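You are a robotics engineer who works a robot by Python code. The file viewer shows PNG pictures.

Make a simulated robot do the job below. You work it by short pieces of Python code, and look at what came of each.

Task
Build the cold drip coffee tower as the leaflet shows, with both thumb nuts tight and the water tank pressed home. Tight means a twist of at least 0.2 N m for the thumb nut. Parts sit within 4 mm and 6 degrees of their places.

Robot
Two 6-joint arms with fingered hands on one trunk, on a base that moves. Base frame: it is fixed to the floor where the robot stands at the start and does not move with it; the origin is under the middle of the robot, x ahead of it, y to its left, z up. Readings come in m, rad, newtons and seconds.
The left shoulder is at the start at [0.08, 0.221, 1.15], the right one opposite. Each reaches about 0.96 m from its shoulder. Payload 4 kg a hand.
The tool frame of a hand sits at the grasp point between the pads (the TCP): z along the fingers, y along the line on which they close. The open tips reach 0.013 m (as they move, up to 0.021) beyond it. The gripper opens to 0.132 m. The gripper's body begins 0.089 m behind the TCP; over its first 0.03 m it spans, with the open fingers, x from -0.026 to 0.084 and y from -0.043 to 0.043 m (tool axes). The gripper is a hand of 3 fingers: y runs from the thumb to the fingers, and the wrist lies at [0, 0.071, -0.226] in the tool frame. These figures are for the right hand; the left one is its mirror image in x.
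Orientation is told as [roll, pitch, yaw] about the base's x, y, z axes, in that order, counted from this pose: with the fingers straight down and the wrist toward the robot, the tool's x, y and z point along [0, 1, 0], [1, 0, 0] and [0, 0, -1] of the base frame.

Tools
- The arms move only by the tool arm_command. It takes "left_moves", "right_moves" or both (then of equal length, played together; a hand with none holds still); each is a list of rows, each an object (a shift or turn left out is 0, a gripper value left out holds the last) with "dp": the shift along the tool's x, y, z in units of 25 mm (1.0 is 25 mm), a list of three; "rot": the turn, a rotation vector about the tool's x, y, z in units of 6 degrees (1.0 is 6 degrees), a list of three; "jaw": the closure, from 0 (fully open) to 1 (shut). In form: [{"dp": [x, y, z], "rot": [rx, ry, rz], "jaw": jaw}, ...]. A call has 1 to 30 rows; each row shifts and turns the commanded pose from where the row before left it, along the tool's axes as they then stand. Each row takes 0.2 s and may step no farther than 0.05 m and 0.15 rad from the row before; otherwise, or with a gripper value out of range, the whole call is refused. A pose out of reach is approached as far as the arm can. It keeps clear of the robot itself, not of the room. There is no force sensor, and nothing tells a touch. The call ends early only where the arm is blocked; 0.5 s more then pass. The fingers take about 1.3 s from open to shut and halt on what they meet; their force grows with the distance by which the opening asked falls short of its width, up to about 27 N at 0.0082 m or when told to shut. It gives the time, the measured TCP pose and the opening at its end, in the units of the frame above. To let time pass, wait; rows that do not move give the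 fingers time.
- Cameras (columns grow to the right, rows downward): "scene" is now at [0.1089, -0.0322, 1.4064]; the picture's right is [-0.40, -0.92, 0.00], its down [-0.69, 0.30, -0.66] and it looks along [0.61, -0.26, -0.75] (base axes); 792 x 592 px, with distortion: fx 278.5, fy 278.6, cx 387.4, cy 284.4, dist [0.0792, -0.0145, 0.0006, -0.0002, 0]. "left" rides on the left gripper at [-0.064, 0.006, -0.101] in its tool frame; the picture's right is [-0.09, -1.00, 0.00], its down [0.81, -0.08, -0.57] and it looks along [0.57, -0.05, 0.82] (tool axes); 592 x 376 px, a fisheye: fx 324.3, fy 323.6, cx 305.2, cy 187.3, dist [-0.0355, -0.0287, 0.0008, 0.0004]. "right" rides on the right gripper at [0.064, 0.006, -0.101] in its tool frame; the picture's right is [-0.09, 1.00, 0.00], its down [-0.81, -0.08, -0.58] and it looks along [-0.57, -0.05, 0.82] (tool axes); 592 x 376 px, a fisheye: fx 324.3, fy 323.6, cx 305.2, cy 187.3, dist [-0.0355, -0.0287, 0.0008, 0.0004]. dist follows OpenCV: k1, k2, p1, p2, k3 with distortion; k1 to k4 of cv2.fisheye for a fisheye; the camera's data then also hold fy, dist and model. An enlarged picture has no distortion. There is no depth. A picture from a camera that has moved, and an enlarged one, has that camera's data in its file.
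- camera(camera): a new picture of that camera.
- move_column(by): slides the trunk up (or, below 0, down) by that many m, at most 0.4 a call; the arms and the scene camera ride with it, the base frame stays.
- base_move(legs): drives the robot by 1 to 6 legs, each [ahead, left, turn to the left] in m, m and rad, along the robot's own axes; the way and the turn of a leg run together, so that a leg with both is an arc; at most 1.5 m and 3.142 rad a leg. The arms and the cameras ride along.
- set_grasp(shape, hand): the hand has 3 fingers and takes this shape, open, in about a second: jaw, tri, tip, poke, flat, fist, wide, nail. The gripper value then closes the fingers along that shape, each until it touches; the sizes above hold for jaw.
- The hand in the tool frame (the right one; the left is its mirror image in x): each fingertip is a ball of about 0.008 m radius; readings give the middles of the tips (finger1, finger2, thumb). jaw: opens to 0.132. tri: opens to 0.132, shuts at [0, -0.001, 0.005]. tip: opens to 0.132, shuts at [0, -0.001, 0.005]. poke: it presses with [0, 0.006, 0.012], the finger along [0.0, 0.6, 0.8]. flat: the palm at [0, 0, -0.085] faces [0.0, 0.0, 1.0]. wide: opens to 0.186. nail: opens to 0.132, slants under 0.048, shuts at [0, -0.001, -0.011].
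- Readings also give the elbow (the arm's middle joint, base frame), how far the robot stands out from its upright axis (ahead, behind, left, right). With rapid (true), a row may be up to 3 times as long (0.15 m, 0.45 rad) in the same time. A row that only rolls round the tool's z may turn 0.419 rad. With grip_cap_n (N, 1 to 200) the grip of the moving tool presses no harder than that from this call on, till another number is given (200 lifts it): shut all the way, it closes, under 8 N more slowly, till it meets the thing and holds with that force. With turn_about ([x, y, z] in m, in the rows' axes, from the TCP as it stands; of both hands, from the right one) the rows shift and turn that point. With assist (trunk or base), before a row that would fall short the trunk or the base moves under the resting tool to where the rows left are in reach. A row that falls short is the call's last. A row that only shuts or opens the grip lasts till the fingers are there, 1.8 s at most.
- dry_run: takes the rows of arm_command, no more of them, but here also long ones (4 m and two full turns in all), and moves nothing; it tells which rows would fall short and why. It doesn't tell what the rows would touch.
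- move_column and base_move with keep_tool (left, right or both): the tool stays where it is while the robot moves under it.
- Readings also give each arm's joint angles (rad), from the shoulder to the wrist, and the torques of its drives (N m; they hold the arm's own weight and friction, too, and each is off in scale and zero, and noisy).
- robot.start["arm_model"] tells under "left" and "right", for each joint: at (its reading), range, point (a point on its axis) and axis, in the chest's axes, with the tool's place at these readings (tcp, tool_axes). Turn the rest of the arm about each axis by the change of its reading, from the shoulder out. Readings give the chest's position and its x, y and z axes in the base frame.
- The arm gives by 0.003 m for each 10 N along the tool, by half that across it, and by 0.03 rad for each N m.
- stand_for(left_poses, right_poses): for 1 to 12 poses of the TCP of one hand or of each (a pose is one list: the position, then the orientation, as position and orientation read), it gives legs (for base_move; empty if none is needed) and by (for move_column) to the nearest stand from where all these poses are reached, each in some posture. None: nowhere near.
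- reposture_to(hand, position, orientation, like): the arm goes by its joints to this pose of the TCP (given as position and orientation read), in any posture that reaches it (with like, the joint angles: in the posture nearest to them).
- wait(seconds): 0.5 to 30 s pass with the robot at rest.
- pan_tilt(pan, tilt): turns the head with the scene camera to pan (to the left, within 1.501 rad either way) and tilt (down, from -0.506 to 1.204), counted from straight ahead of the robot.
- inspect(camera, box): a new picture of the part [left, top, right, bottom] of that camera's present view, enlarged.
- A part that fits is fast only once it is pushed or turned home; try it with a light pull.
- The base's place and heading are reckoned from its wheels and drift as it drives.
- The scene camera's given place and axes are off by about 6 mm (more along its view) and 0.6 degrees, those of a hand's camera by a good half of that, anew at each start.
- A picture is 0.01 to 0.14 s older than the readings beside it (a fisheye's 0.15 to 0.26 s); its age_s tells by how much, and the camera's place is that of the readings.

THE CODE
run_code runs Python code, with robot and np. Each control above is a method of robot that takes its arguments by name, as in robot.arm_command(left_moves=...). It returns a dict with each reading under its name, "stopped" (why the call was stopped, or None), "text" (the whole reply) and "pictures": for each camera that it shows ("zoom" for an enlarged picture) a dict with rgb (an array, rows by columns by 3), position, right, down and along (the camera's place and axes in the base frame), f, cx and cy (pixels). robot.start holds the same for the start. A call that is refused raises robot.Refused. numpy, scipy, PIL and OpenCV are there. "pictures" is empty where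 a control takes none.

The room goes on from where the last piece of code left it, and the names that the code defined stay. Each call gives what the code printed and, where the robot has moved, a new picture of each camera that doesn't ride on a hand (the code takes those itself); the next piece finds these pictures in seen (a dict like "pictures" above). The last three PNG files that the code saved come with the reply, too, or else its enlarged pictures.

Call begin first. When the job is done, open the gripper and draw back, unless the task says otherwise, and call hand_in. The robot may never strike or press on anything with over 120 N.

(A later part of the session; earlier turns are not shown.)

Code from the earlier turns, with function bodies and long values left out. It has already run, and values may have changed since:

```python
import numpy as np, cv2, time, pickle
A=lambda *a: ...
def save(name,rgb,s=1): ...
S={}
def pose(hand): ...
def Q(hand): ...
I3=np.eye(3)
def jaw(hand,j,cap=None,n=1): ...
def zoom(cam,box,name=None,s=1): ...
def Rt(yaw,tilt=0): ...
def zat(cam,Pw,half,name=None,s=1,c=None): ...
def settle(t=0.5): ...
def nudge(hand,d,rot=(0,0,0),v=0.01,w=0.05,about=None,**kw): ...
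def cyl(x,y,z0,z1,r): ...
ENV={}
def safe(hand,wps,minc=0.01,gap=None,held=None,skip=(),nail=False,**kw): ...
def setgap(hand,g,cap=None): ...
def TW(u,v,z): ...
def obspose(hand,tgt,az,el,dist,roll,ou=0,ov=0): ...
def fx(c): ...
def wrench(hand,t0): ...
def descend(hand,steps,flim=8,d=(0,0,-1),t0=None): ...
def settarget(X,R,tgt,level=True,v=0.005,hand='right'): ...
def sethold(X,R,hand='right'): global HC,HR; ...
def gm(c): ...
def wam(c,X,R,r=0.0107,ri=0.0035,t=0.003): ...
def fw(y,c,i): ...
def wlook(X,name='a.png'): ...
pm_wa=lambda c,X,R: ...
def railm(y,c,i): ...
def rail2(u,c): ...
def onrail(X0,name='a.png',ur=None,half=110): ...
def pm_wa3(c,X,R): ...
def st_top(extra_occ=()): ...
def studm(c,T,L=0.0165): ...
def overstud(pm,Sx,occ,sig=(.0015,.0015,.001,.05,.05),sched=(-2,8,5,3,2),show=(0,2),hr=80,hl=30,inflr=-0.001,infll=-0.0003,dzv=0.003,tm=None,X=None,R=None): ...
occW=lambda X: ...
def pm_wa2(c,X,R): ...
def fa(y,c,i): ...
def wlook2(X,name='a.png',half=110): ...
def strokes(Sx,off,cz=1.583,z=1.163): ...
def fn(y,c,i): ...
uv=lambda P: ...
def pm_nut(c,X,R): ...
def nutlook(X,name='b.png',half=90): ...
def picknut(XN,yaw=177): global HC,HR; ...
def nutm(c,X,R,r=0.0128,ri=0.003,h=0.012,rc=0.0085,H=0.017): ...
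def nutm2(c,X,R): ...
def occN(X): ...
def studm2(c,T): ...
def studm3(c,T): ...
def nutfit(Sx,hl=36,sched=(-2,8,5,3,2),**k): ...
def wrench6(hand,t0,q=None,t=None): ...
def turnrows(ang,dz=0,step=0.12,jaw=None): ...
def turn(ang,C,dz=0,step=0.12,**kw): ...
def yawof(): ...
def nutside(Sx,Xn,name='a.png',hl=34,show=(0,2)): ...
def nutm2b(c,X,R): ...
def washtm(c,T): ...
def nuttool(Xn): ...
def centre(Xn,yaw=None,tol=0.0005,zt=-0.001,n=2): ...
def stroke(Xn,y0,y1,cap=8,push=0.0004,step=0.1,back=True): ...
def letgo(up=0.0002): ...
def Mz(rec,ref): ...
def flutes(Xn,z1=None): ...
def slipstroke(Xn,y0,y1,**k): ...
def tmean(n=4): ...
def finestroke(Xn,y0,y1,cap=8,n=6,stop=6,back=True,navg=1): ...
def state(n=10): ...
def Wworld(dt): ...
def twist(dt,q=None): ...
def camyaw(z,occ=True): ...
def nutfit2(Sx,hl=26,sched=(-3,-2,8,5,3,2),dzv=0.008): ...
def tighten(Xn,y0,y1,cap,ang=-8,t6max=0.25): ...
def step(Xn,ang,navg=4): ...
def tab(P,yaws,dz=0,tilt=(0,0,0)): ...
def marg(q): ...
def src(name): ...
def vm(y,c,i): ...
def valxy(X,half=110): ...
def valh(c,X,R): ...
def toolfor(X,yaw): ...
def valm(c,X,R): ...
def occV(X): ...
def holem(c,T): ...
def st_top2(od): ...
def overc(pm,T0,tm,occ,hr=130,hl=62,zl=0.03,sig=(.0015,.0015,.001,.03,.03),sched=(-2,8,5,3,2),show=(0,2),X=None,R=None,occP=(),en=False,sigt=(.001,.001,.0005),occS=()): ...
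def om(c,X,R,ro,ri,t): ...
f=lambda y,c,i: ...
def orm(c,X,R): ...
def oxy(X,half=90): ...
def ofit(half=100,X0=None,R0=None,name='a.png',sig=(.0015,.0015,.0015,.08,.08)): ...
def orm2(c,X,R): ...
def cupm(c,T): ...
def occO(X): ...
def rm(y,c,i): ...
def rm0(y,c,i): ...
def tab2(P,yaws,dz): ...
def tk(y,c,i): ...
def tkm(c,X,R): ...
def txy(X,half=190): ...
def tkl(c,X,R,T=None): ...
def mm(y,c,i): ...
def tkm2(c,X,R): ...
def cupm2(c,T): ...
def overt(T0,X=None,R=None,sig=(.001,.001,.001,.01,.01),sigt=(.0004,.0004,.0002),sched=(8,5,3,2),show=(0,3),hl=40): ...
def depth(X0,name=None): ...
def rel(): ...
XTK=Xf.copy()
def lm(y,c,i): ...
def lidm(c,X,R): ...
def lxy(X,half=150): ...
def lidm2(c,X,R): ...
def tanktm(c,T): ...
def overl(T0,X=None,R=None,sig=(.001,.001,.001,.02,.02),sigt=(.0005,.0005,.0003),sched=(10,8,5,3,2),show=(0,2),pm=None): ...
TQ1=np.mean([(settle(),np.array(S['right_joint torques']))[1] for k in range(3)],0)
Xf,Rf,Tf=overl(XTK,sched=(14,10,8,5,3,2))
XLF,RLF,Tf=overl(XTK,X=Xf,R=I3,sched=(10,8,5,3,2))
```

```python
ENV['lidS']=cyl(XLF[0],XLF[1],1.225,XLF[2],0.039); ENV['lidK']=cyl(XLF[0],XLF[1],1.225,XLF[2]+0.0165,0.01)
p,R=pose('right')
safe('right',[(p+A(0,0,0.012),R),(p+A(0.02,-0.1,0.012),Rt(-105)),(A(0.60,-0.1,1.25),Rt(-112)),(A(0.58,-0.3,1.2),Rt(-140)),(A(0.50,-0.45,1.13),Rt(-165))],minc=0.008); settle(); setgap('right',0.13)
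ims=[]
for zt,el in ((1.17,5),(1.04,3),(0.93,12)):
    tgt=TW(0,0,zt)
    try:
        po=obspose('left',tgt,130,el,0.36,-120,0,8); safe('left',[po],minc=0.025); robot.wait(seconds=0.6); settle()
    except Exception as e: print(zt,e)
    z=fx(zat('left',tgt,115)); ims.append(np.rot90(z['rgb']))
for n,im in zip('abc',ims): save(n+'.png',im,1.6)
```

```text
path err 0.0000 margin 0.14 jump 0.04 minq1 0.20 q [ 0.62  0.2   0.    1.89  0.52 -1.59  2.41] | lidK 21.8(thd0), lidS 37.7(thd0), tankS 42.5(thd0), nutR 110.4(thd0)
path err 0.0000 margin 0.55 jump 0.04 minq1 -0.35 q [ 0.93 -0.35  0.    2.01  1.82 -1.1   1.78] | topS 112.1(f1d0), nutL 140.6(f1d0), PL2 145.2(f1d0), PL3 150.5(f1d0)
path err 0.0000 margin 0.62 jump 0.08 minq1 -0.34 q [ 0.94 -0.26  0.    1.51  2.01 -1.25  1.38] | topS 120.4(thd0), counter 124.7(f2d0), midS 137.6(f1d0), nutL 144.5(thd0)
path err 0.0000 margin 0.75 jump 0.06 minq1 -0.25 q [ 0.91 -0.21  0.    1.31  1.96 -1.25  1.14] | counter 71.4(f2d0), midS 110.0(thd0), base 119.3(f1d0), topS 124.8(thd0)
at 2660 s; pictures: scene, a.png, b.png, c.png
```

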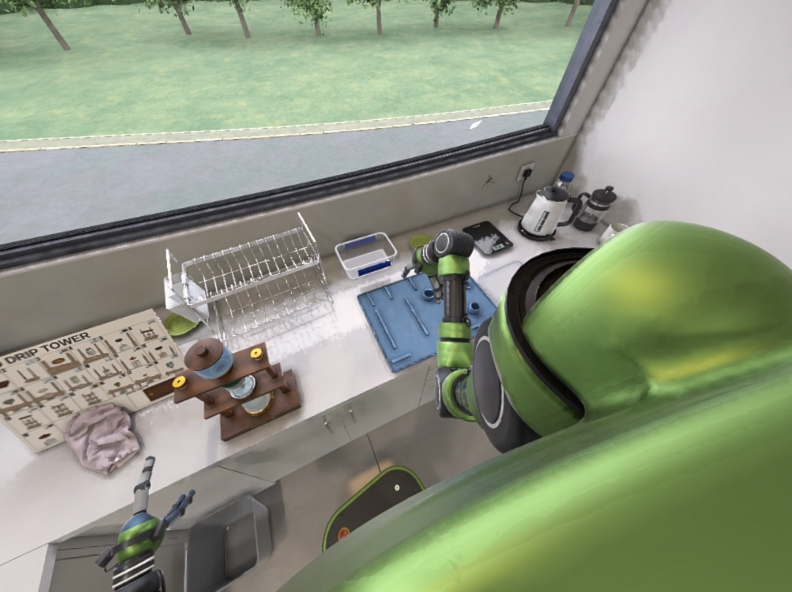

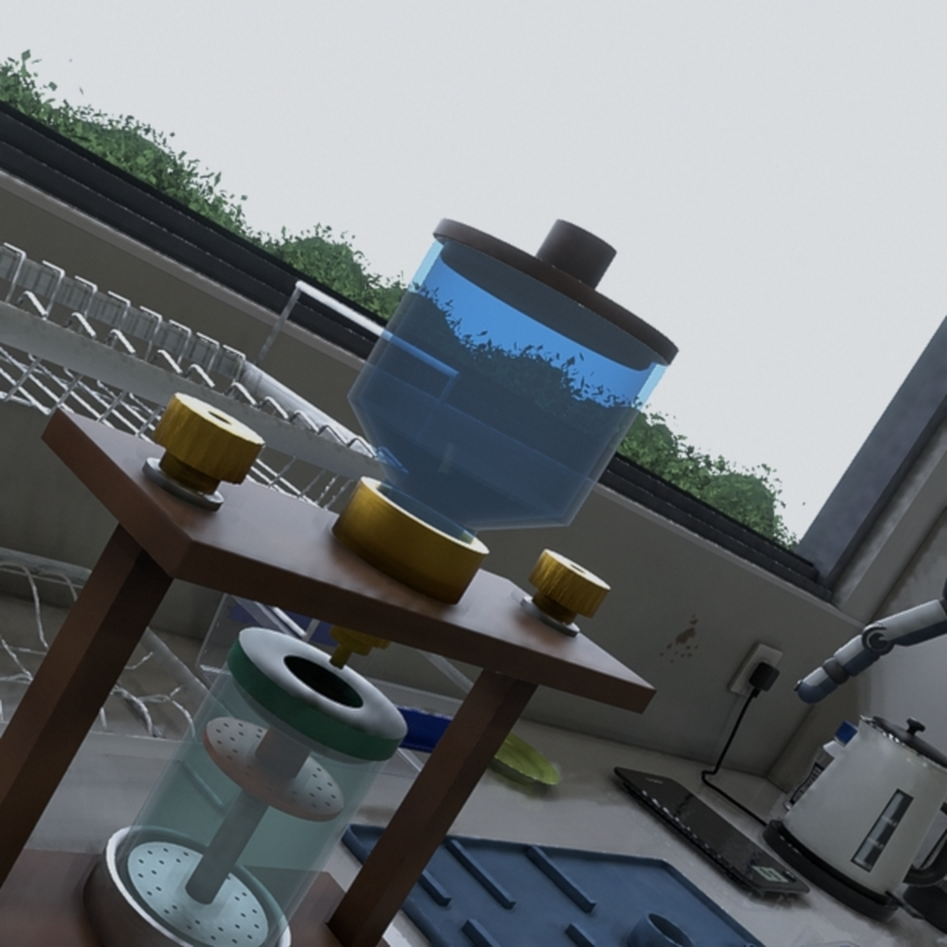

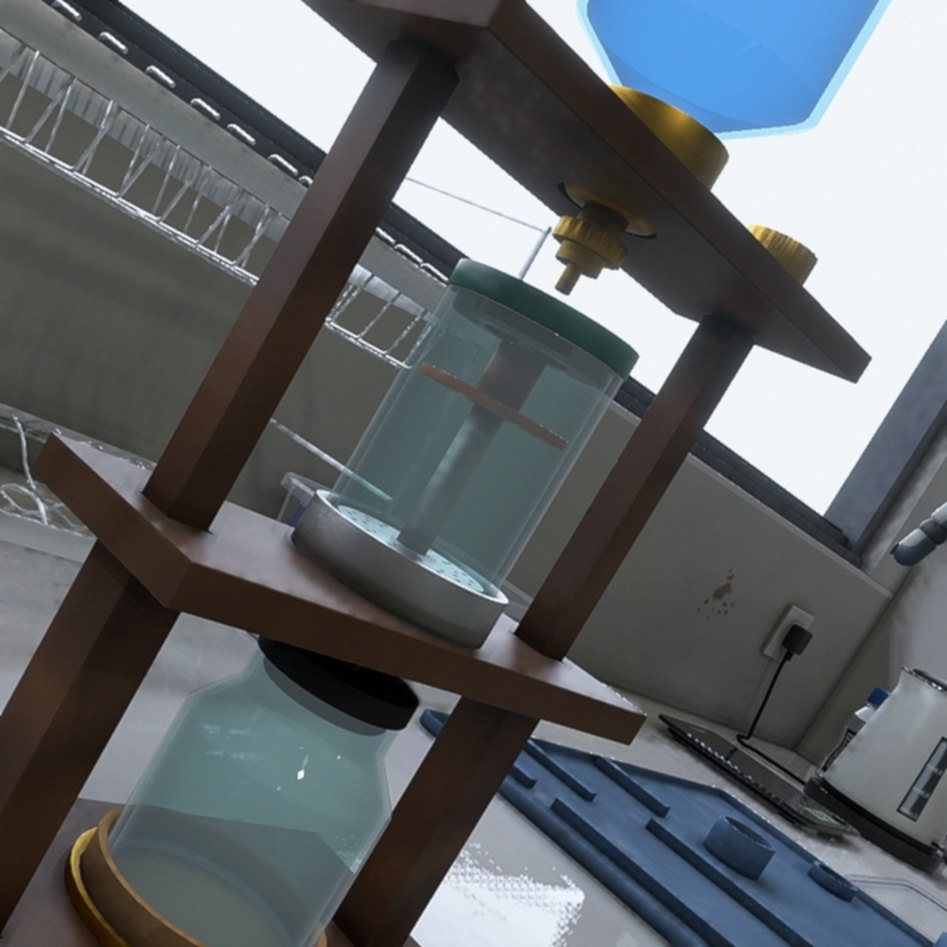

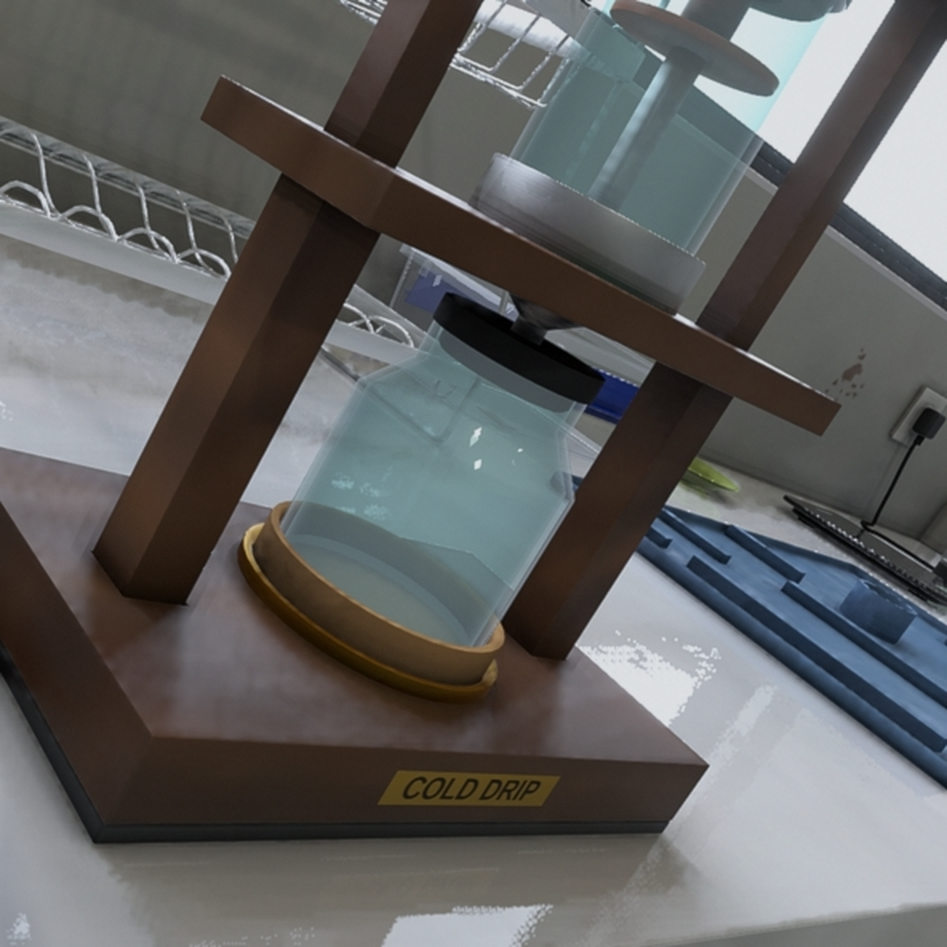

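```python
p,R=pose('left'); print(p)
safe('left',[(p+A(-0.02,0.06,0.10),R),(A(0.40,0.42,1.10),R)],minc=0.03); settle()
p,R=pose('right'); safe('right',[(A(0.42,-0.50,1.12),Rt(-170))],minc=0.03); jaw('right',0.0); settle()
robot.wait(seconds=3); settle()
print(pose('left')[0], pose('right')[0], S['left_finger_gap'], S['right_finger_gap'])
zoom('scene',[150,325,320,450],'a.png',1.3)
zoom('scene',[330,170,640,390],'b.png',1.3)
z=fx(zat('left',TW(0,0,1.05),185)); save('c.png',np.rot90(z['rgb']),1.5)
```

```text
[0.4586 0.3592 0.9714]
path err 0.0000 margin 0.58 jump 0.06 minq1 -0.27 q [ 1.21 -0.27  0.    1.77  1.77 -1.43  1.62] | counter 86.7(f2d0), midS 125.6(thd0), base 132.2(f1d0), topS 141.3(thd0)
path err 0.0000 margin 0.36 jump 0.04 minq1 0.11 q [ 0.83  0.11  0.    1.98  0.57 -1.65  2.32] | rimN 245.2(f1d0), fstand 250.3(thd0), tray 253.5(thd0), counter 256.0(f1d0)
[0.3993 0.4205 1.1007] [ 0.4191 -0.4993  1.1206] 0.1321 0.1311
at 2669 s; pictures: scene, a.png, b.png, c.png
```

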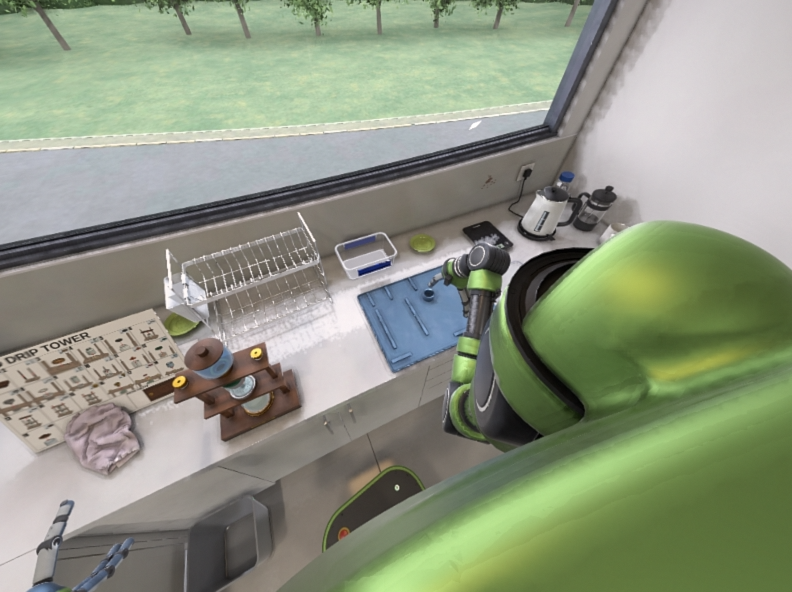

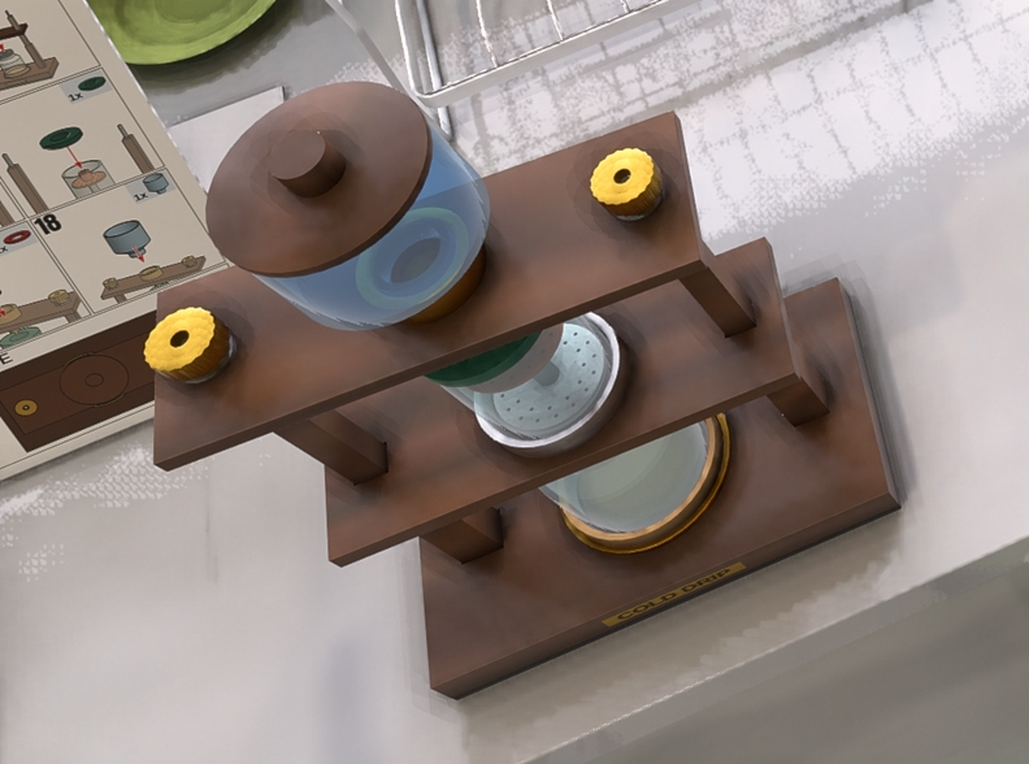

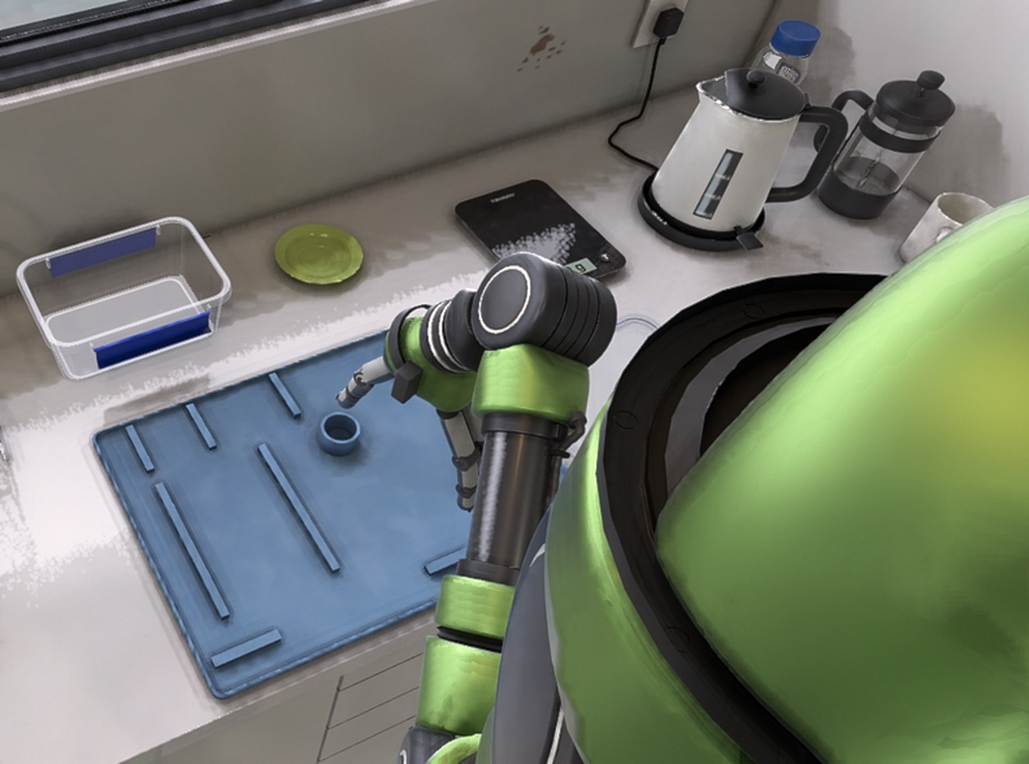

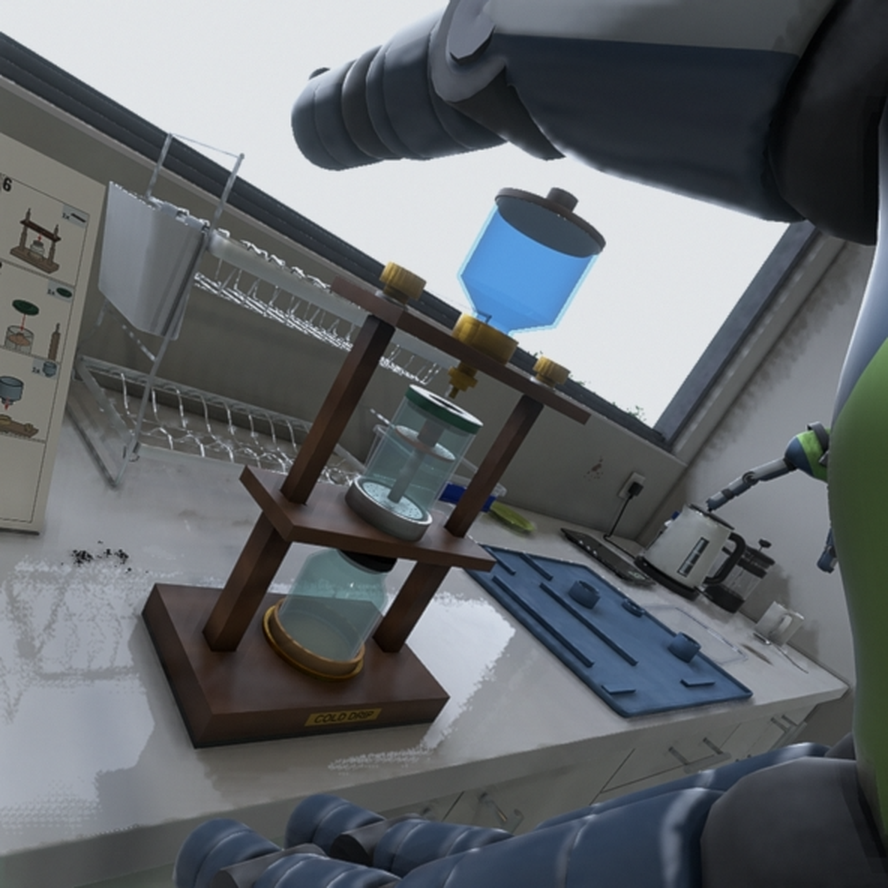

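Request:
hand_in()

```text
Handed in.
```

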